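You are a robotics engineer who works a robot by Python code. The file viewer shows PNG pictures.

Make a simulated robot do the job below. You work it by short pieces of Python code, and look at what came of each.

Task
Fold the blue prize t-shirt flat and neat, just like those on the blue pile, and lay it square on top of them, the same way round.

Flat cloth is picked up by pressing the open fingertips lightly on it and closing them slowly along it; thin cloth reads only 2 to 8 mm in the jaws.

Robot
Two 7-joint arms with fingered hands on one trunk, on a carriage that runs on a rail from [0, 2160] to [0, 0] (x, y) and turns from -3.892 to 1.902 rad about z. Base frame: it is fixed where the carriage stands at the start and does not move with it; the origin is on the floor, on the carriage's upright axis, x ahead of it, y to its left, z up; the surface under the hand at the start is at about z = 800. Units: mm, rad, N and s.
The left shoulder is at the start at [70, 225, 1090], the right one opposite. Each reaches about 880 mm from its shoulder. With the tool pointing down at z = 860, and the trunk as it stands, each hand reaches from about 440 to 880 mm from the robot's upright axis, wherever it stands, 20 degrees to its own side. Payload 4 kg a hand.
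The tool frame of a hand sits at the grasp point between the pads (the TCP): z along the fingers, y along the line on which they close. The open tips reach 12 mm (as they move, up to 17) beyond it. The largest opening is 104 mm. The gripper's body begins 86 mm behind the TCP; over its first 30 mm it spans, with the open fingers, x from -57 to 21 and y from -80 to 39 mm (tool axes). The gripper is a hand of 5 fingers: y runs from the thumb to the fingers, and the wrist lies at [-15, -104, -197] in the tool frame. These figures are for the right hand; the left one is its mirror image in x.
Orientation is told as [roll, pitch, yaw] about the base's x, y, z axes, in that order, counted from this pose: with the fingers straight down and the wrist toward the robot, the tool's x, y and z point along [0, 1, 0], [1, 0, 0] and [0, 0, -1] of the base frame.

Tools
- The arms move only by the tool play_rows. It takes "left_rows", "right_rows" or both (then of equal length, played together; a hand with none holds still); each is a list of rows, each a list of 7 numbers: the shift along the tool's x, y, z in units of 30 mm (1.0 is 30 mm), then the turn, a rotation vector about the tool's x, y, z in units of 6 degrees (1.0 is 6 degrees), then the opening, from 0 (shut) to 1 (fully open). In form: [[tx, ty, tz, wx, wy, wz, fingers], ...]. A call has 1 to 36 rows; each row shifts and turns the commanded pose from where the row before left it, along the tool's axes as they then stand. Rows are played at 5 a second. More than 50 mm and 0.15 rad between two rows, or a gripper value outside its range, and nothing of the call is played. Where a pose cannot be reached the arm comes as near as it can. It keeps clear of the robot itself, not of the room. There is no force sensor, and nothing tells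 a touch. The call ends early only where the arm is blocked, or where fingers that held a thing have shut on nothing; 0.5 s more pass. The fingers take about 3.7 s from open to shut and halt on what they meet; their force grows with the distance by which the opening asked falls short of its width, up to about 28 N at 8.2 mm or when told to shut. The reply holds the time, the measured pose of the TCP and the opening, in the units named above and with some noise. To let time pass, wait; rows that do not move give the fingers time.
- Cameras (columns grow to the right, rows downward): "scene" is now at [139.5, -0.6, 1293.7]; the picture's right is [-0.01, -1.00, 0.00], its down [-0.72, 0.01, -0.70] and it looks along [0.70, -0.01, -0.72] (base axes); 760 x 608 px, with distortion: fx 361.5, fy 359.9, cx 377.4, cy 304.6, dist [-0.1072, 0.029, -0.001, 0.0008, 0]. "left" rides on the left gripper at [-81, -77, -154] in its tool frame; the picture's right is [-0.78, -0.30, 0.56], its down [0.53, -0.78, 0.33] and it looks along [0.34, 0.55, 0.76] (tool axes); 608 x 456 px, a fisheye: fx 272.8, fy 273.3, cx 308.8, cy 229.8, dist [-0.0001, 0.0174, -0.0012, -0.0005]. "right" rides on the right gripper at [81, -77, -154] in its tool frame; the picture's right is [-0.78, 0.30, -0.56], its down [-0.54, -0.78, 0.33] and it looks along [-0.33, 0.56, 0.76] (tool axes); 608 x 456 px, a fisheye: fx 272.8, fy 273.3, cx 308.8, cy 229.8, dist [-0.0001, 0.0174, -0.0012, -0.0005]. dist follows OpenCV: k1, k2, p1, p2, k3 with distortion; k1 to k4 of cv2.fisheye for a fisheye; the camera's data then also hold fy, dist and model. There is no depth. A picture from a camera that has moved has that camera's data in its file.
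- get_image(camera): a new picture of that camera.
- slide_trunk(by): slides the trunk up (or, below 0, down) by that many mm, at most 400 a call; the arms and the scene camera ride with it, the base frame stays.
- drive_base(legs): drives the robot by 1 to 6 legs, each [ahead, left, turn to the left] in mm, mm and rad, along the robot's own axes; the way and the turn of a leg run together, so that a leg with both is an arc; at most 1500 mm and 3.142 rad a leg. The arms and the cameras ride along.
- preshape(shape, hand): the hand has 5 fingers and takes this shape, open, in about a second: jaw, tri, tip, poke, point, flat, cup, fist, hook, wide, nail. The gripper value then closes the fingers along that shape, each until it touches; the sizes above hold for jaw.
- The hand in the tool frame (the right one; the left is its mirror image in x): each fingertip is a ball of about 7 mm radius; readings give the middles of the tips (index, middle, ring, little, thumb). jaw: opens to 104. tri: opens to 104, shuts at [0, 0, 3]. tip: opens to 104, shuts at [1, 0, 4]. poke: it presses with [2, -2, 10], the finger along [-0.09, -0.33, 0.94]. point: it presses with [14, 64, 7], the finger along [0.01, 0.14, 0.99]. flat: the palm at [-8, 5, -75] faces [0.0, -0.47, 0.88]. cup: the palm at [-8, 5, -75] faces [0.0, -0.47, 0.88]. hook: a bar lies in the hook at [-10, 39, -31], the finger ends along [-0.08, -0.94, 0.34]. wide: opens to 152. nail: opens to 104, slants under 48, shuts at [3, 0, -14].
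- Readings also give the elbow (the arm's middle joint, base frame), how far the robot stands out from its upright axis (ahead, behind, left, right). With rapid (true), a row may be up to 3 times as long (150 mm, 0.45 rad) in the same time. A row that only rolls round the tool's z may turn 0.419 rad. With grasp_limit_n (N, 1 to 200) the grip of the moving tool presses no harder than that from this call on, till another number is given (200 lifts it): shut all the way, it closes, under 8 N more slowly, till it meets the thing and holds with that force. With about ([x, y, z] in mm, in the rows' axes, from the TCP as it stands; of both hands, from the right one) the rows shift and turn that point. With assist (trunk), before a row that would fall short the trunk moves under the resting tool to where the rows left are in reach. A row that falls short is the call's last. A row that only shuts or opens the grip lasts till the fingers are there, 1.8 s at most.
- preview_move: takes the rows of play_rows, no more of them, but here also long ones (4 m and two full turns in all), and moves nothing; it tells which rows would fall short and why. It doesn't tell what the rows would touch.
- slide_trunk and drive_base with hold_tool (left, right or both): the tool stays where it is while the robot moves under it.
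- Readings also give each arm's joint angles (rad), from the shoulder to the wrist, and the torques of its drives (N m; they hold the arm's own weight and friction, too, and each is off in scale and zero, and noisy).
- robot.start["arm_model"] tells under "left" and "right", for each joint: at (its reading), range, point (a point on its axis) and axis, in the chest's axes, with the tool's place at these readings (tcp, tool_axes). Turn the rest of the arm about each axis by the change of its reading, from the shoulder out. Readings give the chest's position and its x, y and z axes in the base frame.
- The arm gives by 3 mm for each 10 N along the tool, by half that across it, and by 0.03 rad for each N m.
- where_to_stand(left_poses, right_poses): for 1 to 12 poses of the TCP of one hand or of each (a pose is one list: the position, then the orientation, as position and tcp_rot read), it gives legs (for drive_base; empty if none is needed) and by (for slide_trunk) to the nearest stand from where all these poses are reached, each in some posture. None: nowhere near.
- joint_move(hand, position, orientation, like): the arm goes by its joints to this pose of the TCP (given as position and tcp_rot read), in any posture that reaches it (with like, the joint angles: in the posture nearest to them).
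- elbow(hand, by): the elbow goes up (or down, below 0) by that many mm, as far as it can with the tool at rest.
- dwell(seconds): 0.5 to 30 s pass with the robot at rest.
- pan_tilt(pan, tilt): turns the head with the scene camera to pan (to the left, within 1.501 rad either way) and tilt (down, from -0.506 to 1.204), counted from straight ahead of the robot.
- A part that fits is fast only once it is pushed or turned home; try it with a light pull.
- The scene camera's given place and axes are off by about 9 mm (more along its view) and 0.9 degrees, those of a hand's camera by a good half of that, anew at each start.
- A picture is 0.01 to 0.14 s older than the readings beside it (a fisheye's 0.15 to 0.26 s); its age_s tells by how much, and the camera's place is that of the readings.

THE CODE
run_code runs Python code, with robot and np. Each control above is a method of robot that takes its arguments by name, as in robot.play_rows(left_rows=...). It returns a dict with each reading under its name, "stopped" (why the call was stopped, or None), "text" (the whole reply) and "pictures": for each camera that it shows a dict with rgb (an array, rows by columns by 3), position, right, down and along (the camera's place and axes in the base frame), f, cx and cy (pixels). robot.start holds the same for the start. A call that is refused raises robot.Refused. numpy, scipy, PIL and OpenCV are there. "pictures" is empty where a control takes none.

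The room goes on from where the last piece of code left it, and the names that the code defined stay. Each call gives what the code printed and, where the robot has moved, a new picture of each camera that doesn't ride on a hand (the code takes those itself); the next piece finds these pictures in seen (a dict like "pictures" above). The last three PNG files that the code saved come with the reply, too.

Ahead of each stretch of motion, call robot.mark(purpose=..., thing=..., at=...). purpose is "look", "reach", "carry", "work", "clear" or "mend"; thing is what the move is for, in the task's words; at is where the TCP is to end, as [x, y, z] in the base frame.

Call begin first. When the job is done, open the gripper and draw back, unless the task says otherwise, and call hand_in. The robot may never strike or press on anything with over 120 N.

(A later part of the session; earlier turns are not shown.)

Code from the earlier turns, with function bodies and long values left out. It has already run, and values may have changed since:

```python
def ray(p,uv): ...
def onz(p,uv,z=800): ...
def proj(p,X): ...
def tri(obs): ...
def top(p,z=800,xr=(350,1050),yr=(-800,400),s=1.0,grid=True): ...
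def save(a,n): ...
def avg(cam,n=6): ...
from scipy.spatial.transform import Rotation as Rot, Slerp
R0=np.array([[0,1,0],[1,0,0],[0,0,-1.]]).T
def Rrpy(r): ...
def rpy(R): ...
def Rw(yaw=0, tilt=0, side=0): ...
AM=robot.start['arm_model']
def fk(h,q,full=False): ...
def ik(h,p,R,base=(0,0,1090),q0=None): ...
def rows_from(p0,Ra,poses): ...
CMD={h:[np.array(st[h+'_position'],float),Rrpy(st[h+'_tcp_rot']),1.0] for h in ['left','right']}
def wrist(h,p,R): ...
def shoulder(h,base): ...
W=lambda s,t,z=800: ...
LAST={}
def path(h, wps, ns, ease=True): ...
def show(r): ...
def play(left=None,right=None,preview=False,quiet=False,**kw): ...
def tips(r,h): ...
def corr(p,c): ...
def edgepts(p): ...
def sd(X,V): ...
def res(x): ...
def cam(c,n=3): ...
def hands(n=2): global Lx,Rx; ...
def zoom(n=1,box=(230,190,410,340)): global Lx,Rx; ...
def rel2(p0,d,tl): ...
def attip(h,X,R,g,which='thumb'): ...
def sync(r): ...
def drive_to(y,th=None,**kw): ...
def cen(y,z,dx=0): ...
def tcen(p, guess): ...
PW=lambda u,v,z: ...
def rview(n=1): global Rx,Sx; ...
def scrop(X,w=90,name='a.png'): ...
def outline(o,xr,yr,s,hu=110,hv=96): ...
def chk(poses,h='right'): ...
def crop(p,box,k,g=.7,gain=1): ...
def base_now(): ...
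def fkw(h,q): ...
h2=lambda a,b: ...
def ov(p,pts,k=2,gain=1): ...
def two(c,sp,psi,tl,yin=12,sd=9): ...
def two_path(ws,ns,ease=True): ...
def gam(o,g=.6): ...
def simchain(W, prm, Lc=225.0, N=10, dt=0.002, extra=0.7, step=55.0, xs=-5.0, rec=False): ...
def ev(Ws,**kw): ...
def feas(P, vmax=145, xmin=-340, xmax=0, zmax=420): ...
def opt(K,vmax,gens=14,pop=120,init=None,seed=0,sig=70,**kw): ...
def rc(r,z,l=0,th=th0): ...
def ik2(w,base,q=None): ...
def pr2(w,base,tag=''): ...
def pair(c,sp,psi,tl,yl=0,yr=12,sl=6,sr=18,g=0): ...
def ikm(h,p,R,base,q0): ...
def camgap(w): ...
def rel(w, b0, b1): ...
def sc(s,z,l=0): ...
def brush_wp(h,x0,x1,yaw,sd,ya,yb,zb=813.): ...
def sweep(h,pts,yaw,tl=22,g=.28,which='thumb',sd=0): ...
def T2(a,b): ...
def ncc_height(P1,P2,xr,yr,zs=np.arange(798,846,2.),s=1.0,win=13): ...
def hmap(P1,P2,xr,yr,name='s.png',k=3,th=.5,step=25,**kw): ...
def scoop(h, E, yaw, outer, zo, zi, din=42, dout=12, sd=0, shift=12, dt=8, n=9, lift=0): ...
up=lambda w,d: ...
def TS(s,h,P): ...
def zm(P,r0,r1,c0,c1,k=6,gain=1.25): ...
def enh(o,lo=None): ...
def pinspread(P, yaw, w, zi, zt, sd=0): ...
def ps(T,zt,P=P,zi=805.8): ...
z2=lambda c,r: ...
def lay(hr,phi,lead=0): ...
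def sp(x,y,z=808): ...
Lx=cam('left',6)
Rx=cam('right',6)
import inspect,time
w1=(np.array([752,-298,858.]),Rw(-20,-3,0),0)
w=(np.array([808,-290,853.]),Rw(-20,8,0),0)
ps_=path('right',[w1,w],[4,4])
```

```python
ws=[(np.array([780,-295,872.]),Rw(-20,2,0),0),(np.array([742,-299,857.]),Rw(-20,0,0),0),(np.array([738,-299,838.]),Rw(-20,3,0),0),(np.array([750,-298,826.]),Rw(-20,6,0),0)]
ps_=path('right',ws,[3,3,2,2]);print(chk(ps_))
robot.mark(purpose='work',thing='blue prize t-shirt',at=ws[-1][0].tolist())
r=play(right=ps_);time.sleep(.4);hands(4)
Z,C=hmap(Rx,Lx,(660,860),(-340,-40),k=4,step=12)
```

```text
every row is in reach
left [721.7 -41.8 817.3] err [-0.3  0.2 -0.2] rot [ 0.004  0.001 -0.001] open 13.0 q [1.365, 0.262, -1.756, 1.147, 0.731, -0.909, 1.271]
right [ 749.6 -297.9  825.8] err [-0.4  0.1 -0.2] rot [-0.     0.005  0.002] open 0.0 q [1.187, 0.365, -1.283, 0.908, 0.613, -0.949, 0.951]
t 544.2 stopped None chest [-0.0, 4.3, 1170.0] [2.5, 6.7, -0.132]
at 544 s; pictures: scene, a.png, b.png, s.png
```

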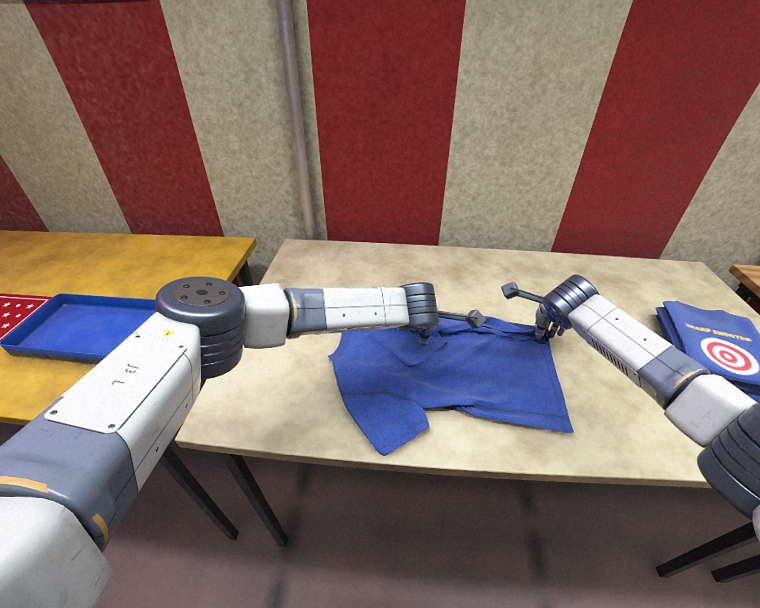

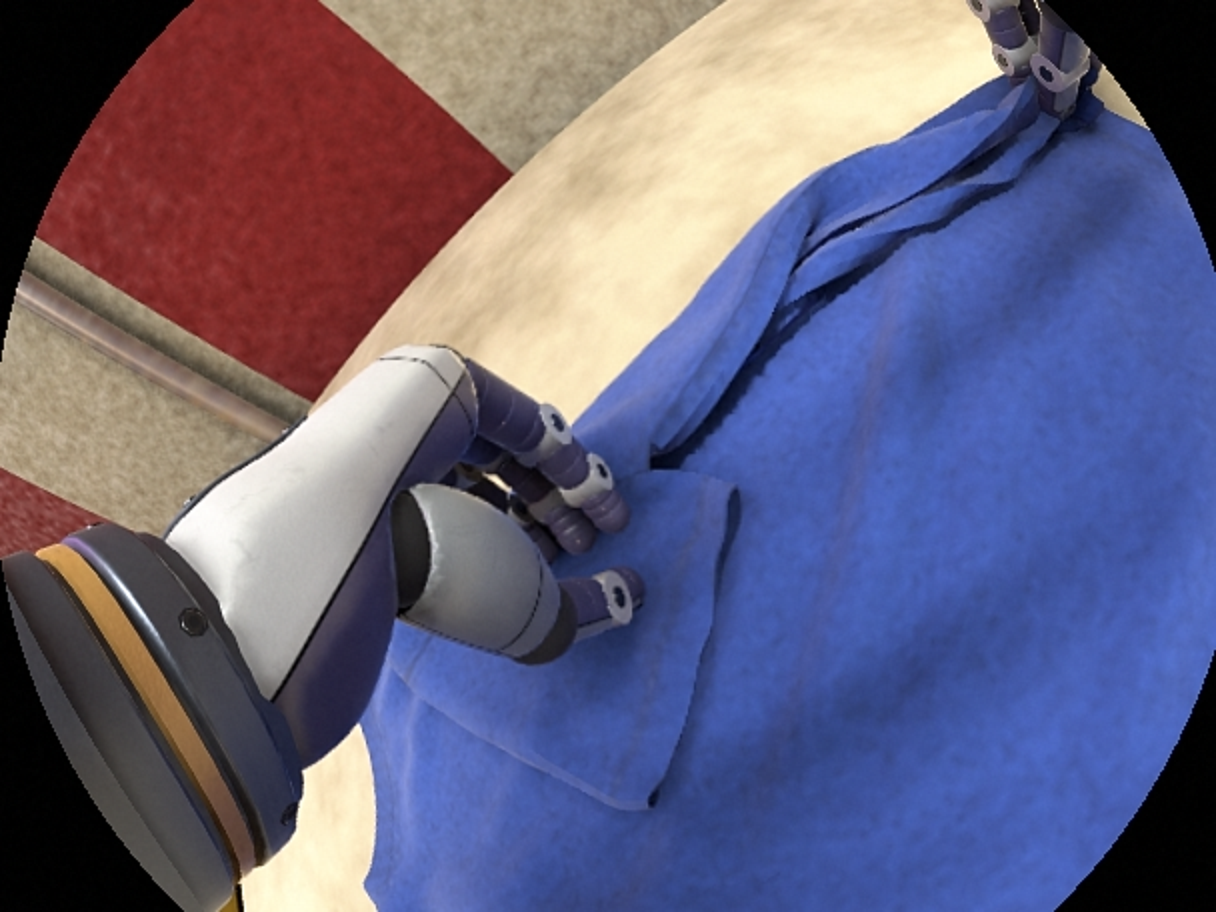

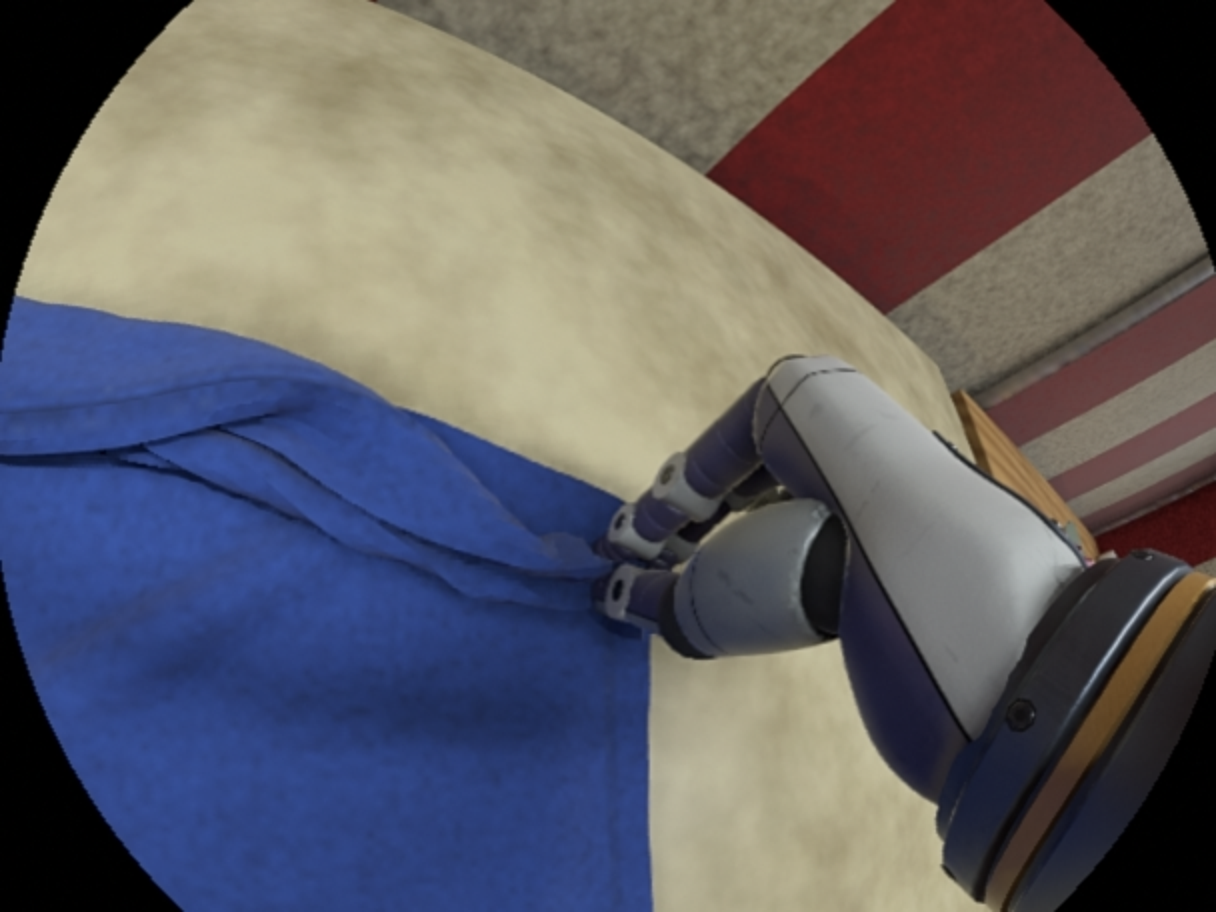

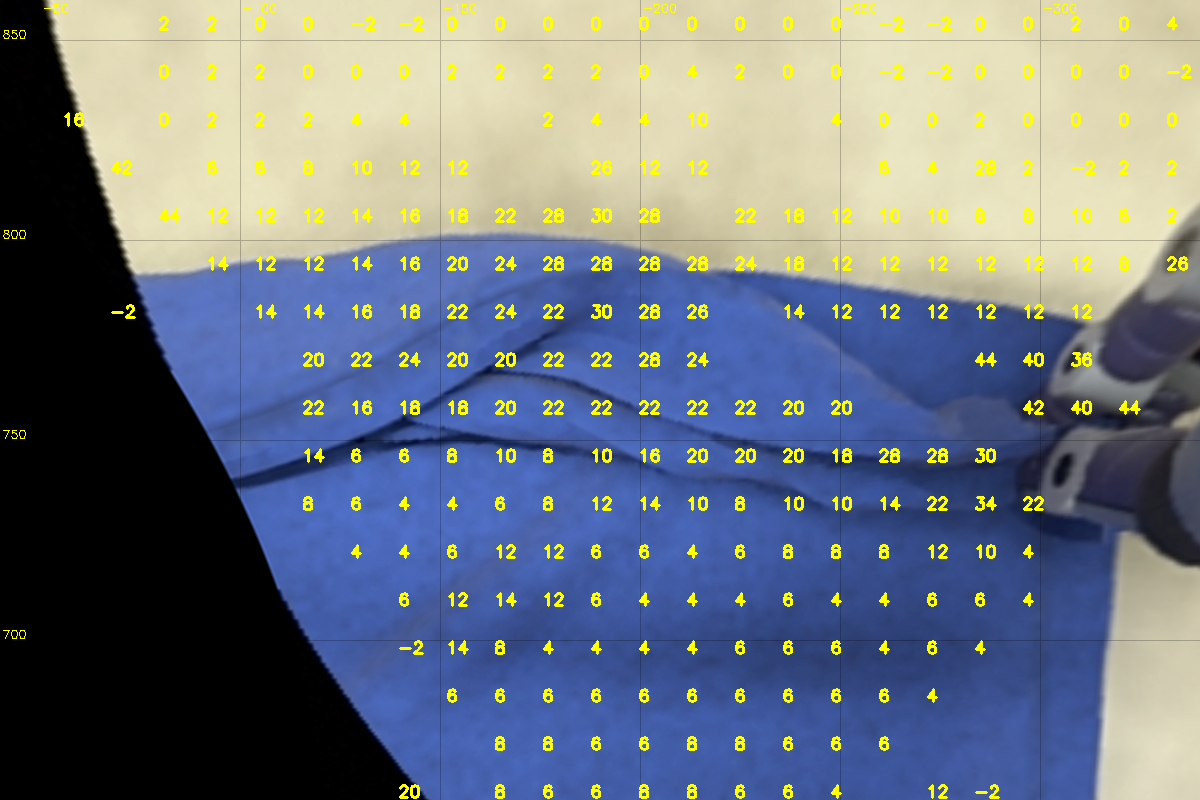

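```python
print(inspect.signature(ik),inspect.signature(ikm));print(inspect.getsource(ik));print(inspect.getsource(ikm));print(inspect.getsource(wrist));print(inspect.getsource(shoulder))
S=cam('scene',4)
save(top(S,804,(400,850),(-380,220),2),'s.png')
```

```text
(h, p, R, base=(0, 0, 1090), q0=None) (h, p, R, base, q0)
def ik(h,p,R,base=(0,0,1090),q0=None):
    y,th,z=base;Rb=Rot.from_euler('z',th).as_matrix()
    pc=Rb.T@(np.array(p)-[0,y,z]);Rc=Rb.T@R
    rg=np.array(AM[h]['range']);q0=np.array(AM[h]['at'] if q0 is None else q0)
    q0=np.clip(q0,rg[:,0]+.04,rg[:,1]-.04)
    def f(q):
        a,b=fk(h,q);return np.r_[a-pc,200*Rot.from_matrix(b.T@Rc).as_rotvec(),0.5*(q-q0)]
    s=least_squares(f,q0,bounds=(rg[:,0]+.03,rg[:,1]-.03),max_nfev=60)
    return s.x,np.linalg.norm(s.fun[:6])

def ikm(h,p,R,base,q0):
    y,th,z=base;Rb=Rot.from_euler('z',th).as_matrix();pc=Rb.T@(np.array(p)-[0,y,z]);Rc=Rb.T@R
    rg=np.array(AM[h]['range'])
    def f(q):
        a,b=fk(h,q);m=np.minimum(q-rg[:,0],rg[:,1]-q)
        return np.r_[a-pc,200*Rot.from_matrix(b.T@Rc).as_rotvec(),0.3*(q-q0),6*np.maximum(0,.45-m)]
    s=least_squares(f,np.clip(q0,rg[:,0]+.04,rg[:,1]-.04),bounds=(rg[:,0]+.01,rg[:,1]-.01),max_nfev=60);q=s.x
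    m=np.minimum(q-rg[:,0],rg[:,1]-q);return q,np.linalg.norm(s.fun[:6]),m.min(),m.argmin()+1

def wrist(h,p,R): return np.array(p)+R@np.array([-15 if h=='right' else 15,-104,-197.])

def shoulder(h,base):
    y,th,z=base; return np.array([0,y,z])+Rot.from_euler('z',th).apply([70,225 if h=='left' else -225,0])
at 544 s; pictures: s.png
```

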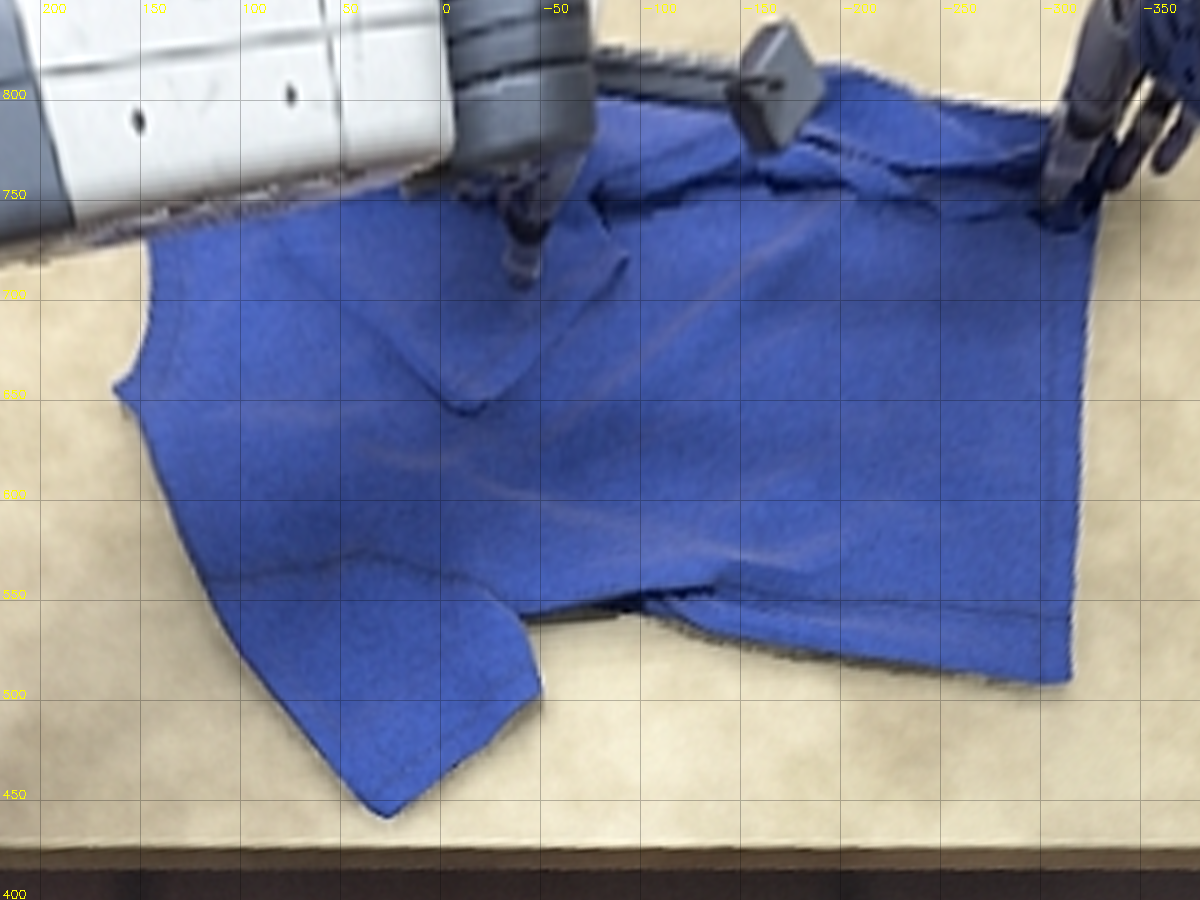

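```python
pr=CMD['right'][0].copy();pl=CMD['left'][0].copy()
Rr=[(pr+[0,0,1],CMD['right'][1],.22),(pr+[-4,0,32],Rw(-20,4,0),.3),(np.array([640,-298,885.]),Rw(-14,2,0),.38),(np.array([532,-291,858.]),Rw(-8,2,0),.43)]
Ll=[(pl,CMD['left'][1],.12),(pl+[-3,2,30],Rw(-8,5,0),.2),(np.array([610,-12,880.]),Rw(-8,3,0),.35),(np.array([490,20,858.]),Rw(-8,2,0),.43)]
R_=path('right',Rr,[3,3,4,5]);L_=path('left',Ll,[3,3,4,5])
play(left=L_,right=R_,preview=True)
```

```text
left_rows 15 max mm 41.3 max rad 0.01
right_rows 15 max mm 38.5 max rad 0.031
every row is in reach
at 544 s; pictures: scene
```

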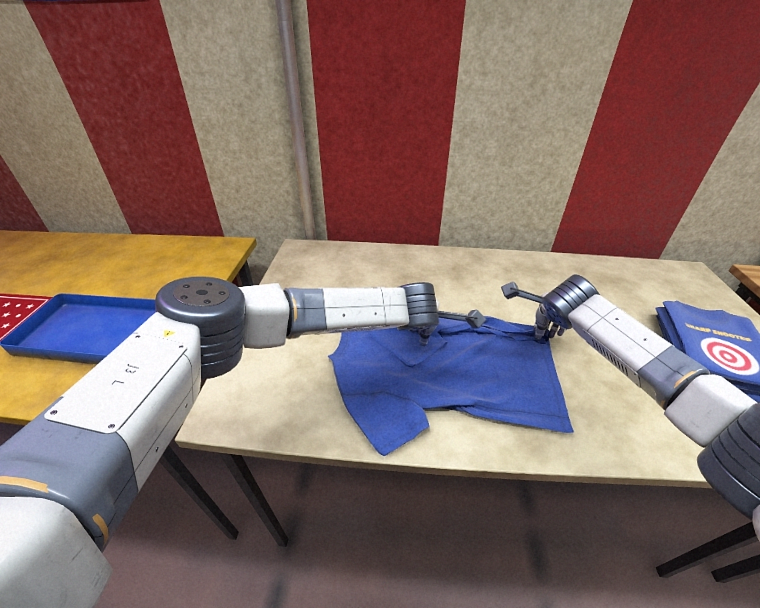

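```python
robot.mark(purpose='reach',thing='blue prize t-shirt',at=Rr[-1][0].tolist())
r=play(left=L_,right=R_);time.sleep(.5);hands(4);S=cam('scene',4)
Z,C=hmap(Rx,Lx,(420,840),(-350,170),k=2,step=18)
```

```text
left [490.1  20.  857.5] err [ 0.1 -0.  -0.5] rot [-0.    -0.003  0.002] open 44.1 q [1.41, 0.623, -1.806, 2.149, 0.581, -1.412, 1.693]
right [ 531.5 -290.7  858.4] err [-0.5  0.3  0.4] rot [-0.004 -0.002 -0.001] open 44.4 q [1.03, 0.946, -1.272, 1.958, 0.63, -1.196, 1.1]
t 549.0 stopped None chest [0.1, 4.1, 1170.5] [2.4, 6.7, -0.132]
at 549 s; pictures: scene, a.png, b.png, s.png
```

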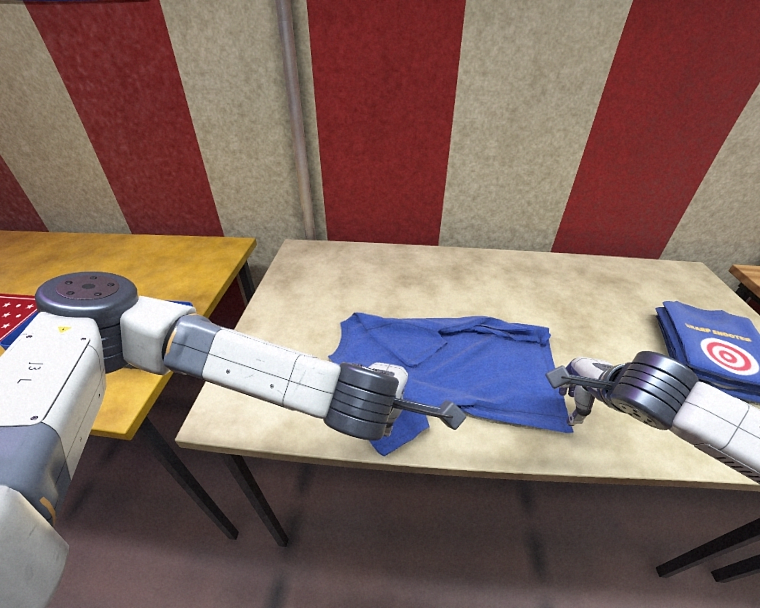

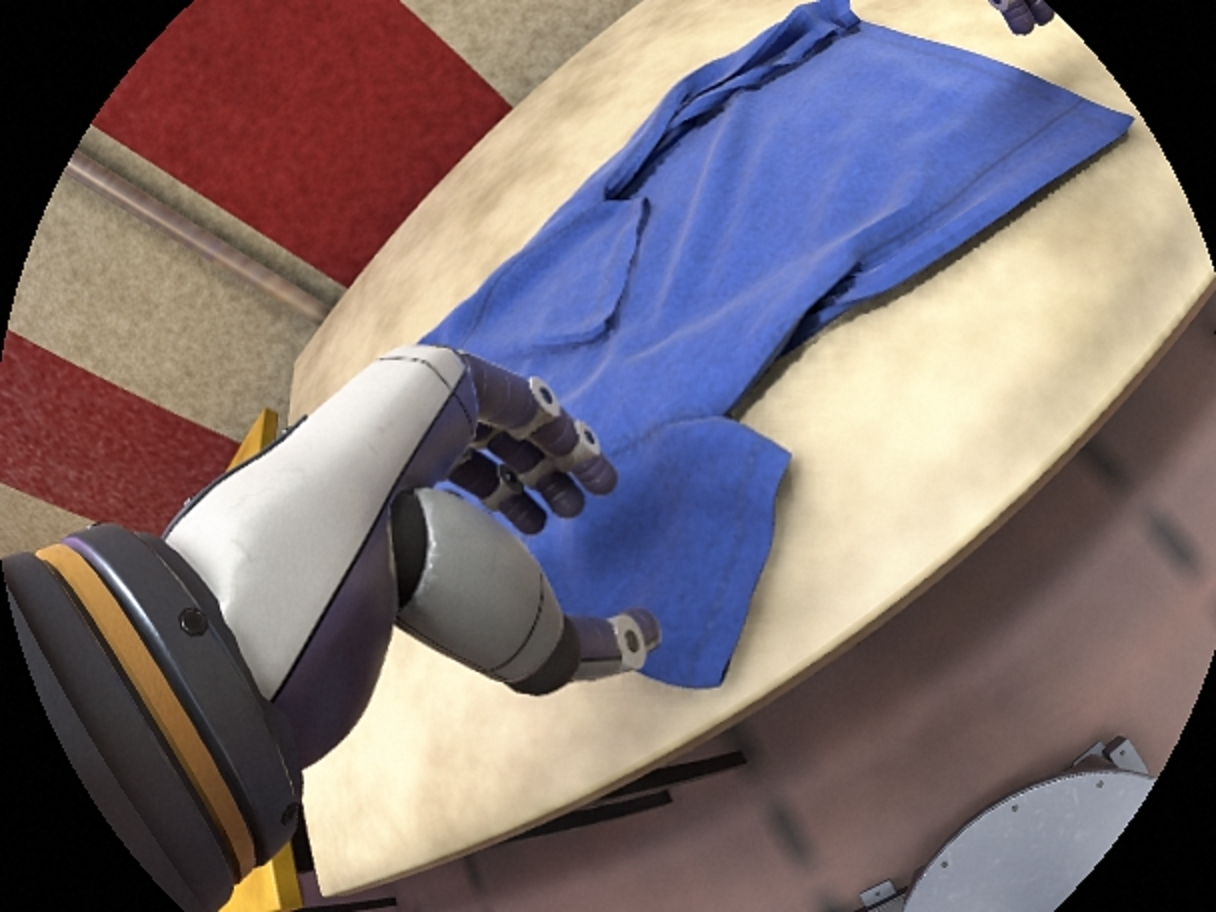

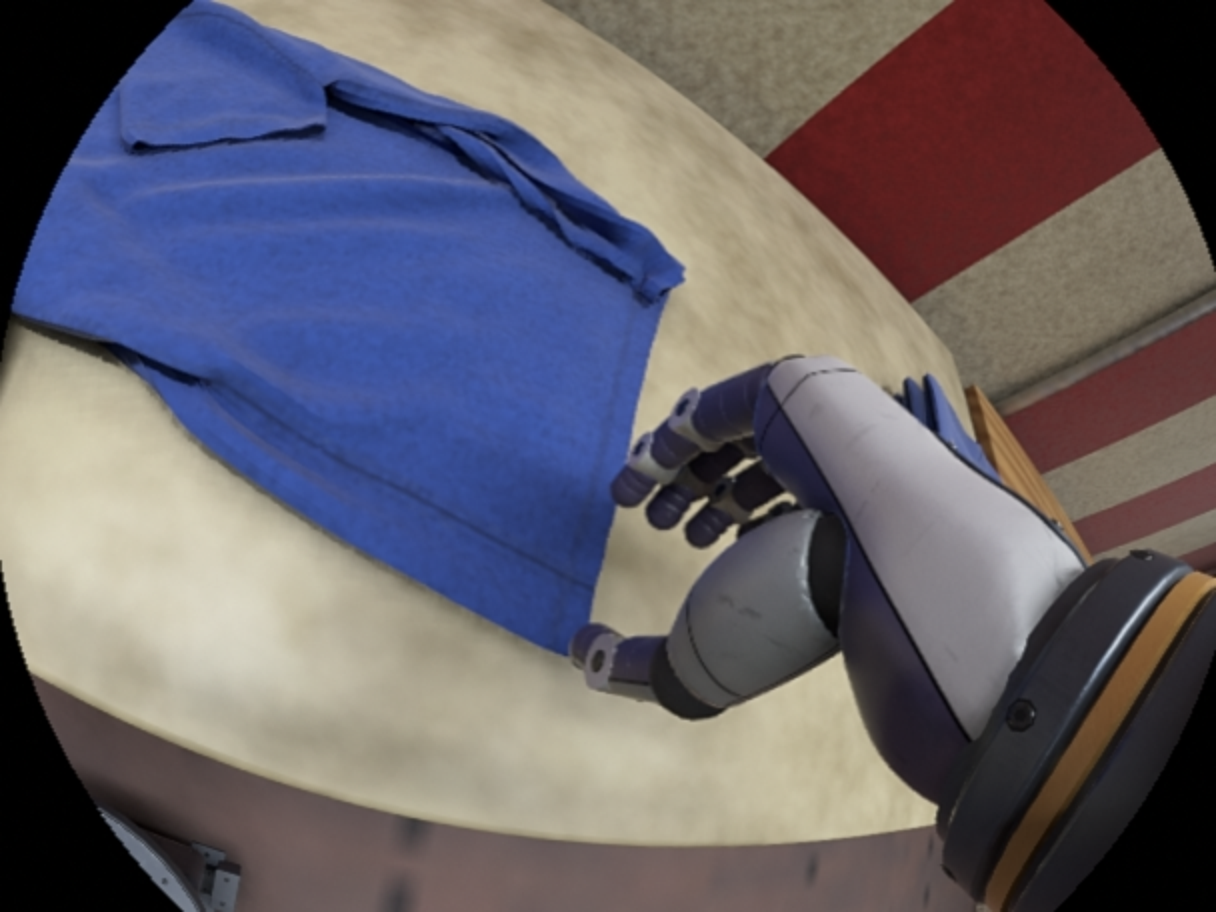

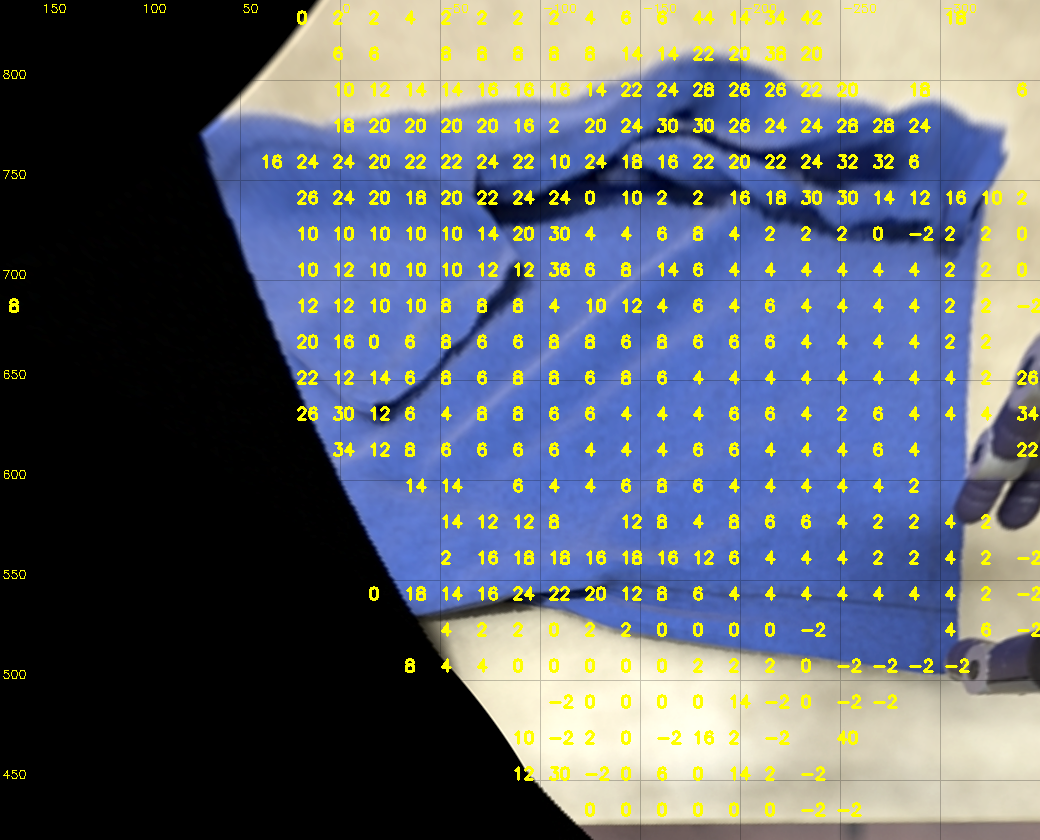

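```python
S=cam('scene',6);hands(6)
save(zm(S,300,360,430,560,10,1.35),'s.png')
save(zm(Lx,0,120,290,450,8,1.15),'a.png');save(zm(Rx,30,170,150,360,6,1.6),'b.png')
```

```text
at 549 s; pictures: s.png, a.png, b.png
```

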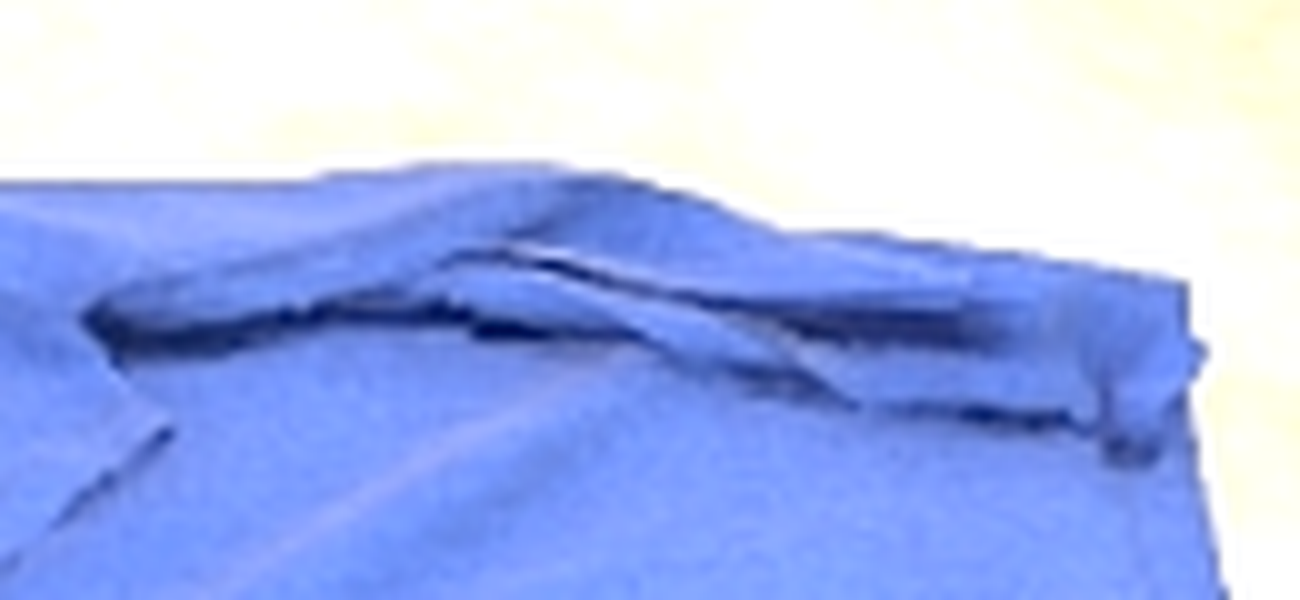

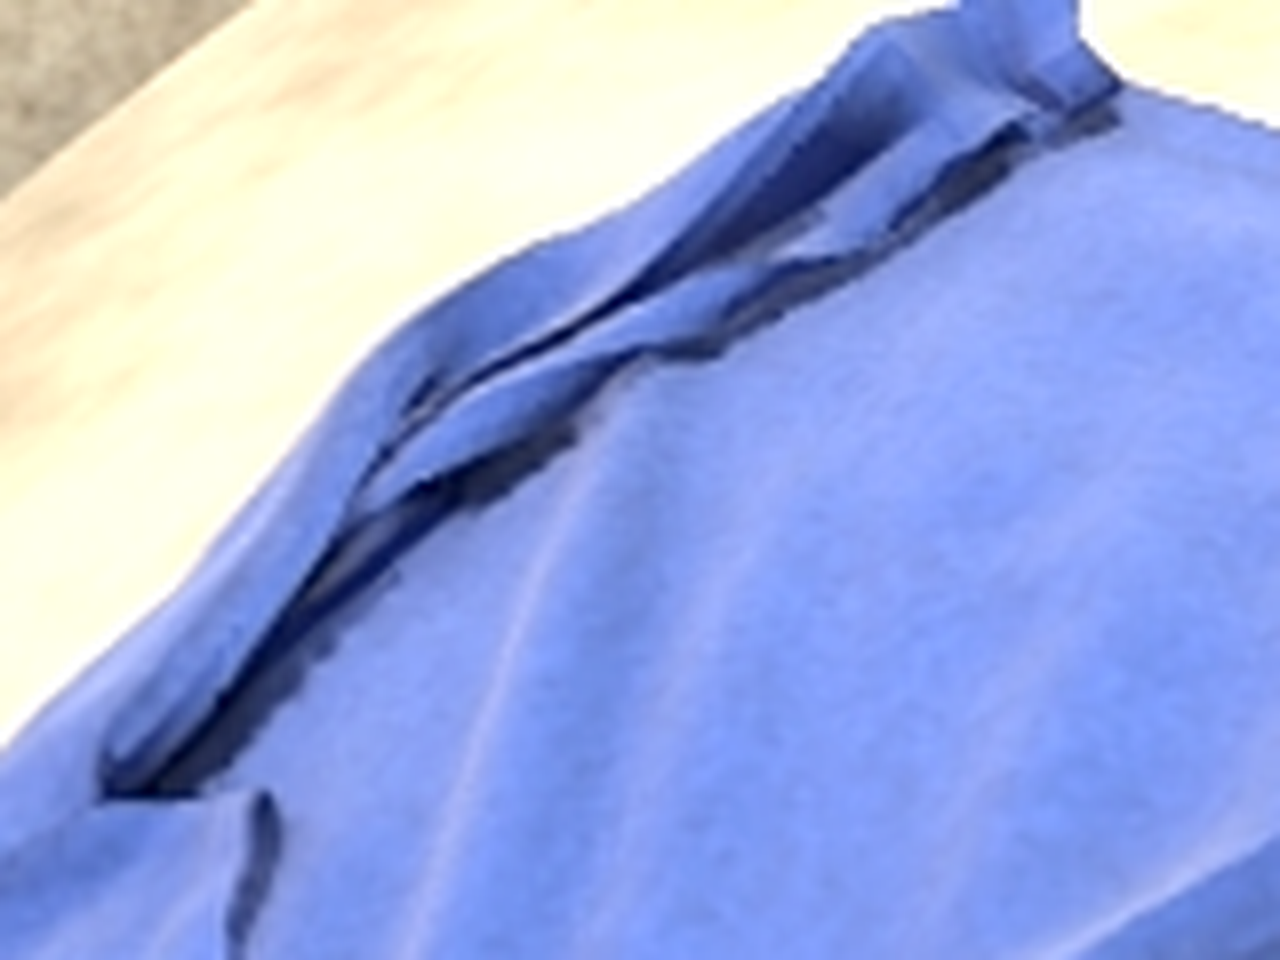

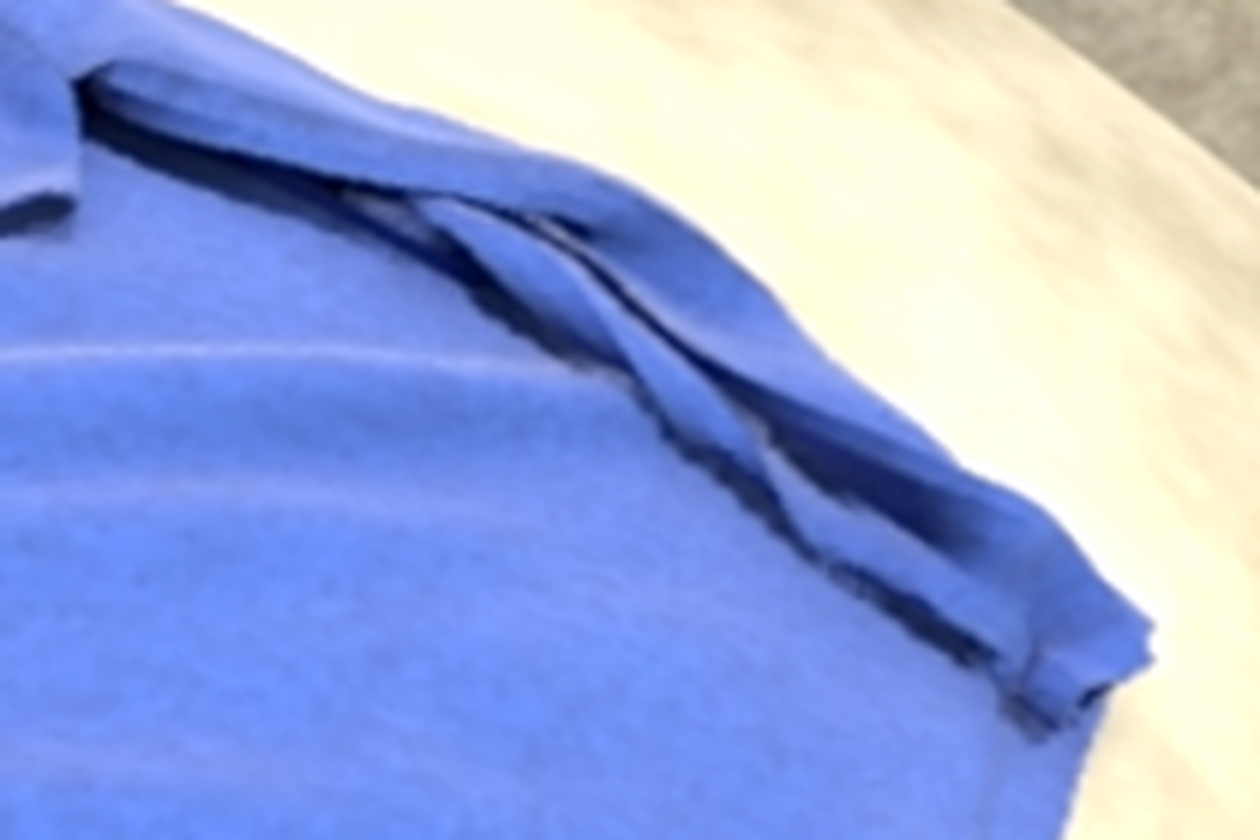

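```python
print(np.array(AM['left']['range']));print(np.array(AM['right']['range']))
print(LAST['r'].keys())
```

```text
[[-1.15192  2.96706]
 [-0.40143  2.56563]
 [-2.56563  2.56563]
 [ 0.03491  2.51327]
 [-2.86234  2.86234]
 [-2.00713  2.00713]
 [-3.00197  3.00197]]
[[-1.15192  2.96706]
 [-0.40143  2.56563]
 [-2.56563  2.56563]
 [ 0.03491  2.51327]
 [-2.86234  2.86234]
 [-2.00713  2.00713]
 [-3.00197  3.00197]]
dict_keys(['stopped', 'text', 't', 'left_position', 'left_tcp_rot', 'left_opening', 'left_shape', 'left_fingertips', 'left_joint angles', 'left_joint torques', 'left_elbow', 'right_position', 'right_tcp_rot', 'right_opening', 'right_shape', 'right_fingertips', 'right_joint angles', 'right_joint torques', 'right_elbow', "left joints allow a turn about the tool's z of", "right joints allow a turn about the tool's z of", 'trunk travel left (down, up)', 'robot x, y, heading', 'stands out', 'chest position', 'chest axes', 'head pan, tilt', 'pictures'])
at 549 s; pictures: none, as the robot has not moved
```

```python
pinH=pinspread((781,-258),4,80,850,864)
print(pinH[0],Rot.from_matrix(pinH[1]@R0.T).as_euler('ZYX',degrees=True))
stH=attip('left',(578,-255,845),Rw(-42,20,0),.28,'thumb')
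R_=path('right',[(np.array([640,-280,885.]),Rw(-2,-3,0),.55),pinH],[4,4])
L_=path('left',[(np.array([520,-90,875.]),Rw(-22,9,0),.35),stH],[4,5])
R_=R_+[R_[-1]]
print([round(camgap((a,b))) for a,b in zip(L_,R_)])
_=play(left=L_,right=R_,preview=True)
```

```text
[ 743.6400526  -266.32638083  860.14079448] [ 4.00000000e+00  9.43346339e+00 -3.97569335e-16]
[163, 167, 177, 193, 215, 237, 251, 257, 253]
left_rows 9 max mm 47.8 max rad 0.095
right_rows 9 max mm 34.2 max rad 0.047
every row is in reach
at 549 s; pictures: scene
```

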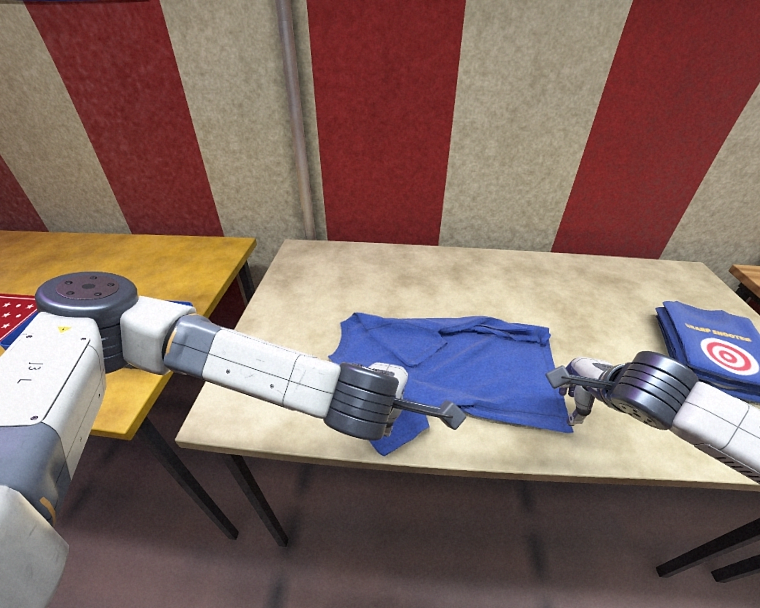

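```python
robot.mark(purpose='mend',thing='blue prize t-shirt',at=pinH[0].tolist())
r=play(left=L_,right=R_);time.sleep(.5);hands(4);S=cam('scene',4)
Z,C=hmap(Rx,Lx,(680,840),(-340,-80),k=5,step=10)
```

```text
left [ 591.6 -268.8  854.9] err [-1.  -0.6 -0.5] rot [-0.     0.003 -0.004] open 30.4 q [1.374, 0.0, -1.817, 1.286, 0.431, -0.71, 1.332]
right [ 743.5 -266.3  860.1] err [-0.1  0.  -0. ] rot [ 0.002  0.003 -0.   ] open 64.1 q [1.328, 0.222, -1.23, 0.567, 1.145, -1.045, 0.133]
t 551.3 stopped None chest [0.1, 4.0, 1169.9] [2.5, 6.7, -0.132]
at 551 s; pictures: scene, a.png, b.png, s.png
```

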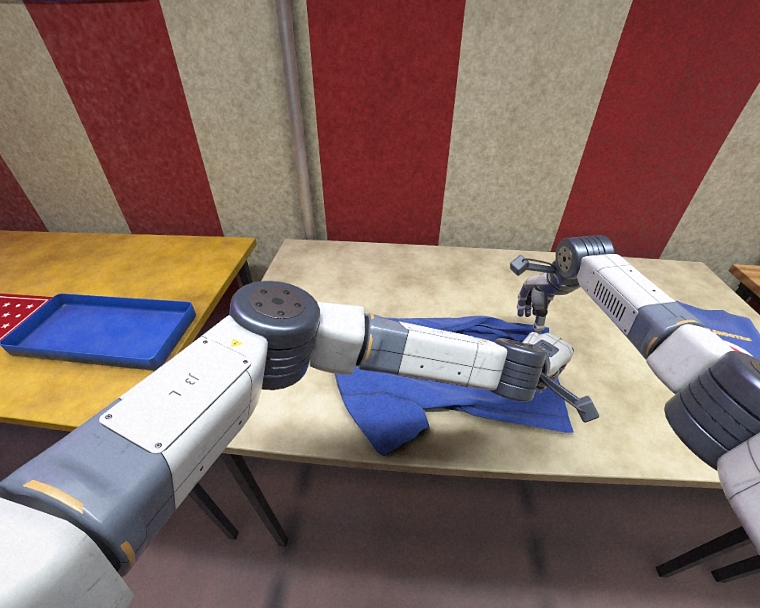

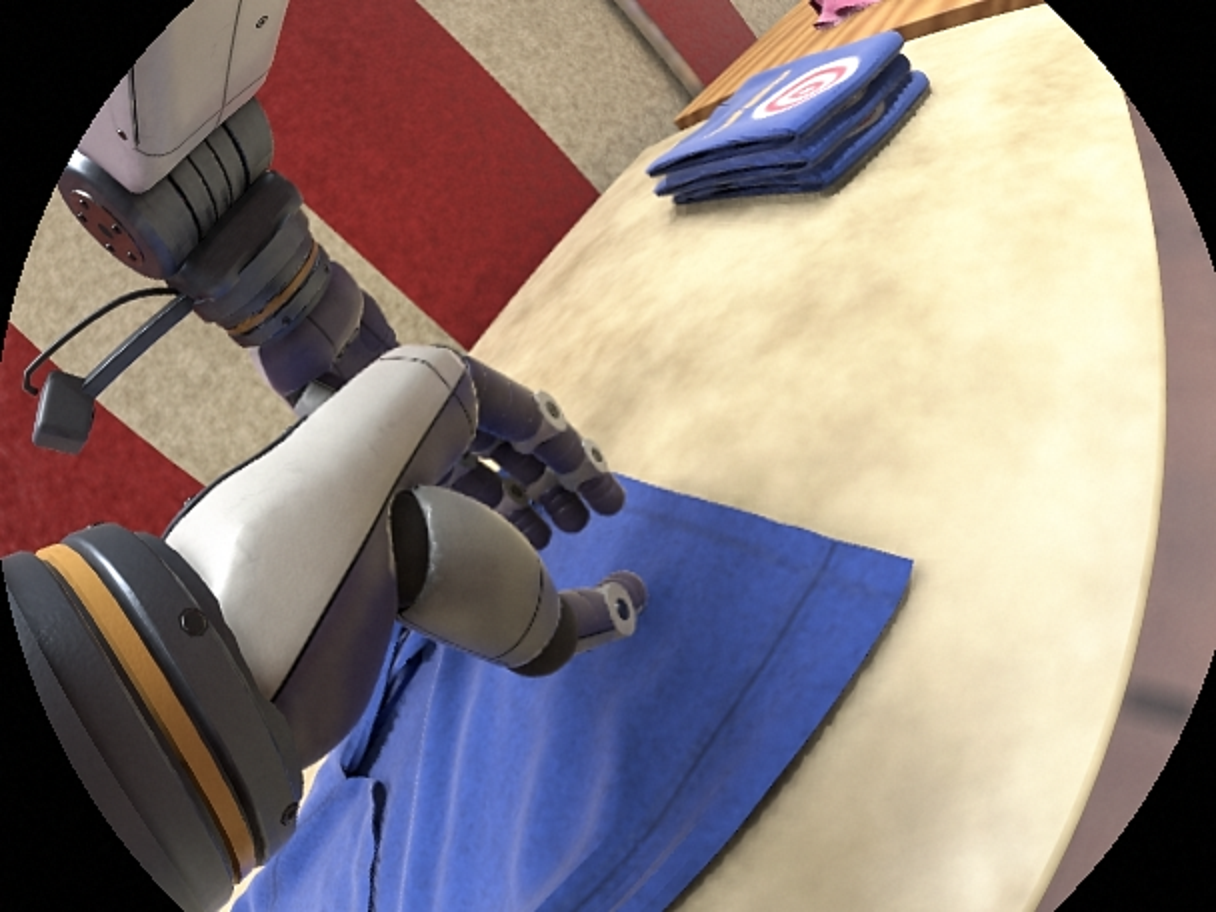

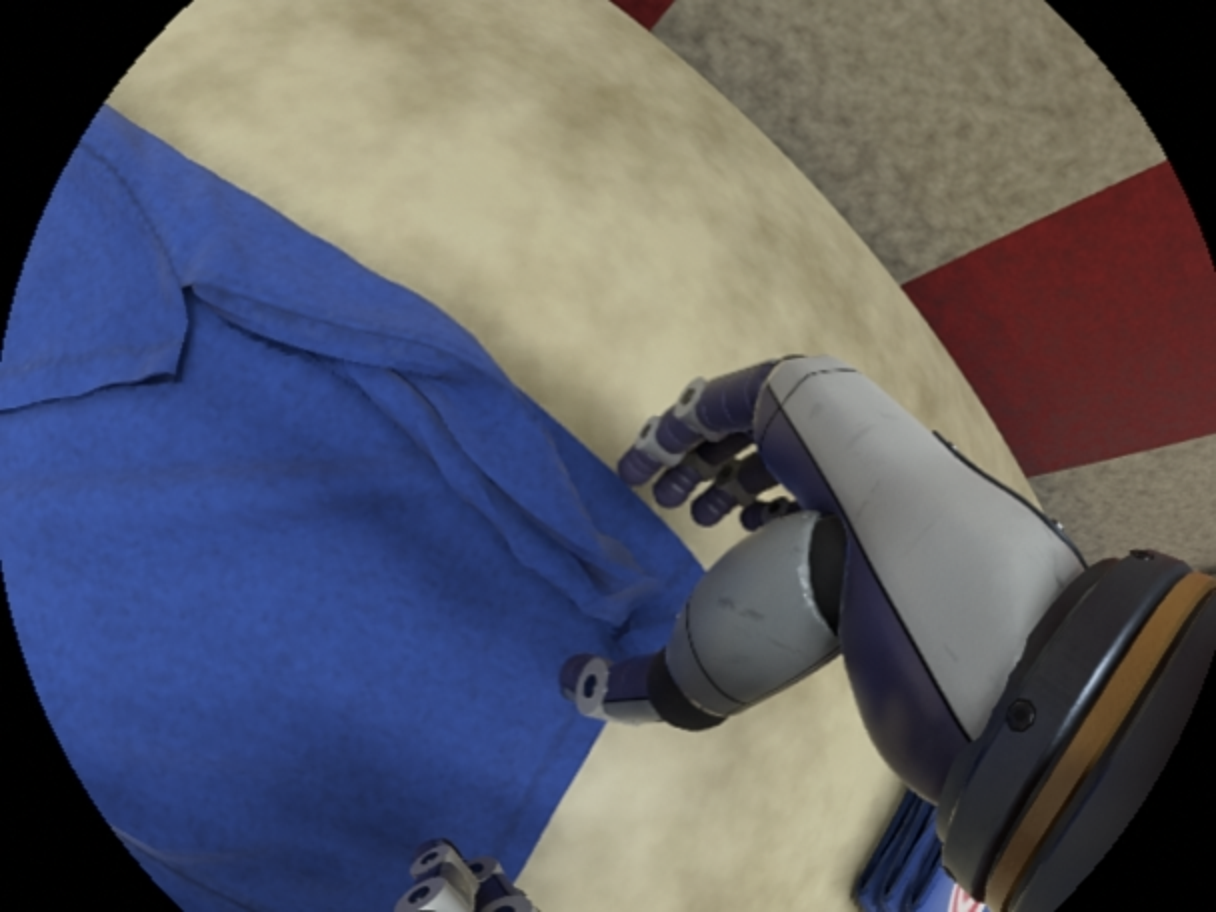

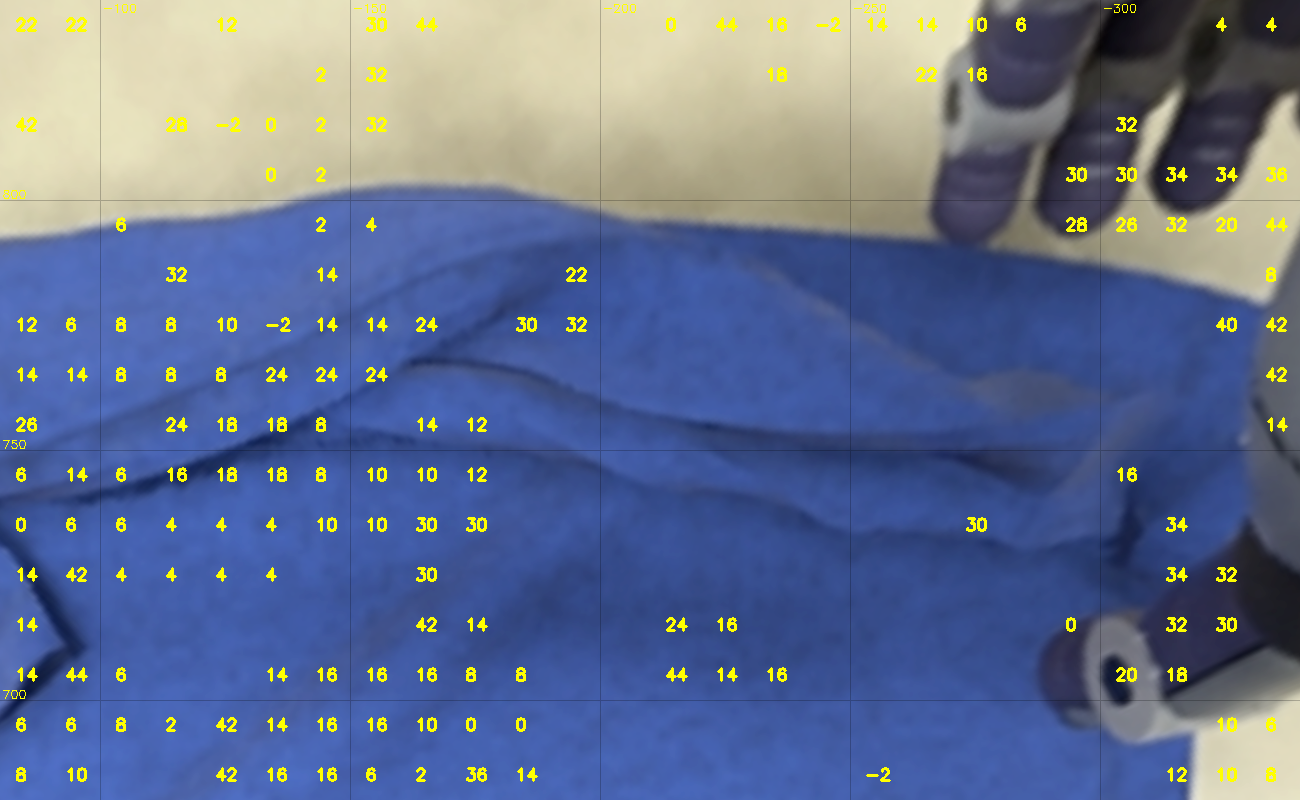

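```python
pin=pinspread((784,-258),-3,80,807.2,822)
st=lambda x,z=809.:attip('left',(x,-255,z),Rw(-42,20,0),.28,'thumb')
R_=path('right',[pin],[4]);R_+= [R_[-1]]*9
L_=path('left',[st(578,828),st(578)],[3,3])+path('left',[st(578)],[1])*0
L_+=[st(x) for x in (575,569,562,555,548,541,538)]
print(len(L_),len(R_))
_=play(left=L_,right=R_,preview=True)
robot.mark(purpose='mend',thing='blue prize t-shirt',at=L_[-1][0].tolist())
r=play(left=L_,right=R_);time.sleep(.5);hands(3)
```

```text
13 13
left_rows 13 max mm 7.9 max rad 0.0
right_rows 13 max mm 14.7 max rad 0.042
every row is in reach
left [ 552.1 -268.   820.1] err [-0.5  0.2  0.7] rot [-0.001  0.001 -0.003] open 29.3 q [1.281, 0.007, -1.819, 1.365, 0.281, -0.792, 1.417]
right [ 746.3 -261.2  820. ] err [0.3 0.5 2.3] rot [ 0.002 -0.004  0.   ] open 64.7 q [1.29, 0.141, -1.239, 0.436, 1.087, -0.974, 0.234]
t 554.5 stopped None chest [-0.9, 4.4, 1169.1] [2.5, 6.7, -0.132]
at 554 s; pictures: scene, a.png, b.png
```

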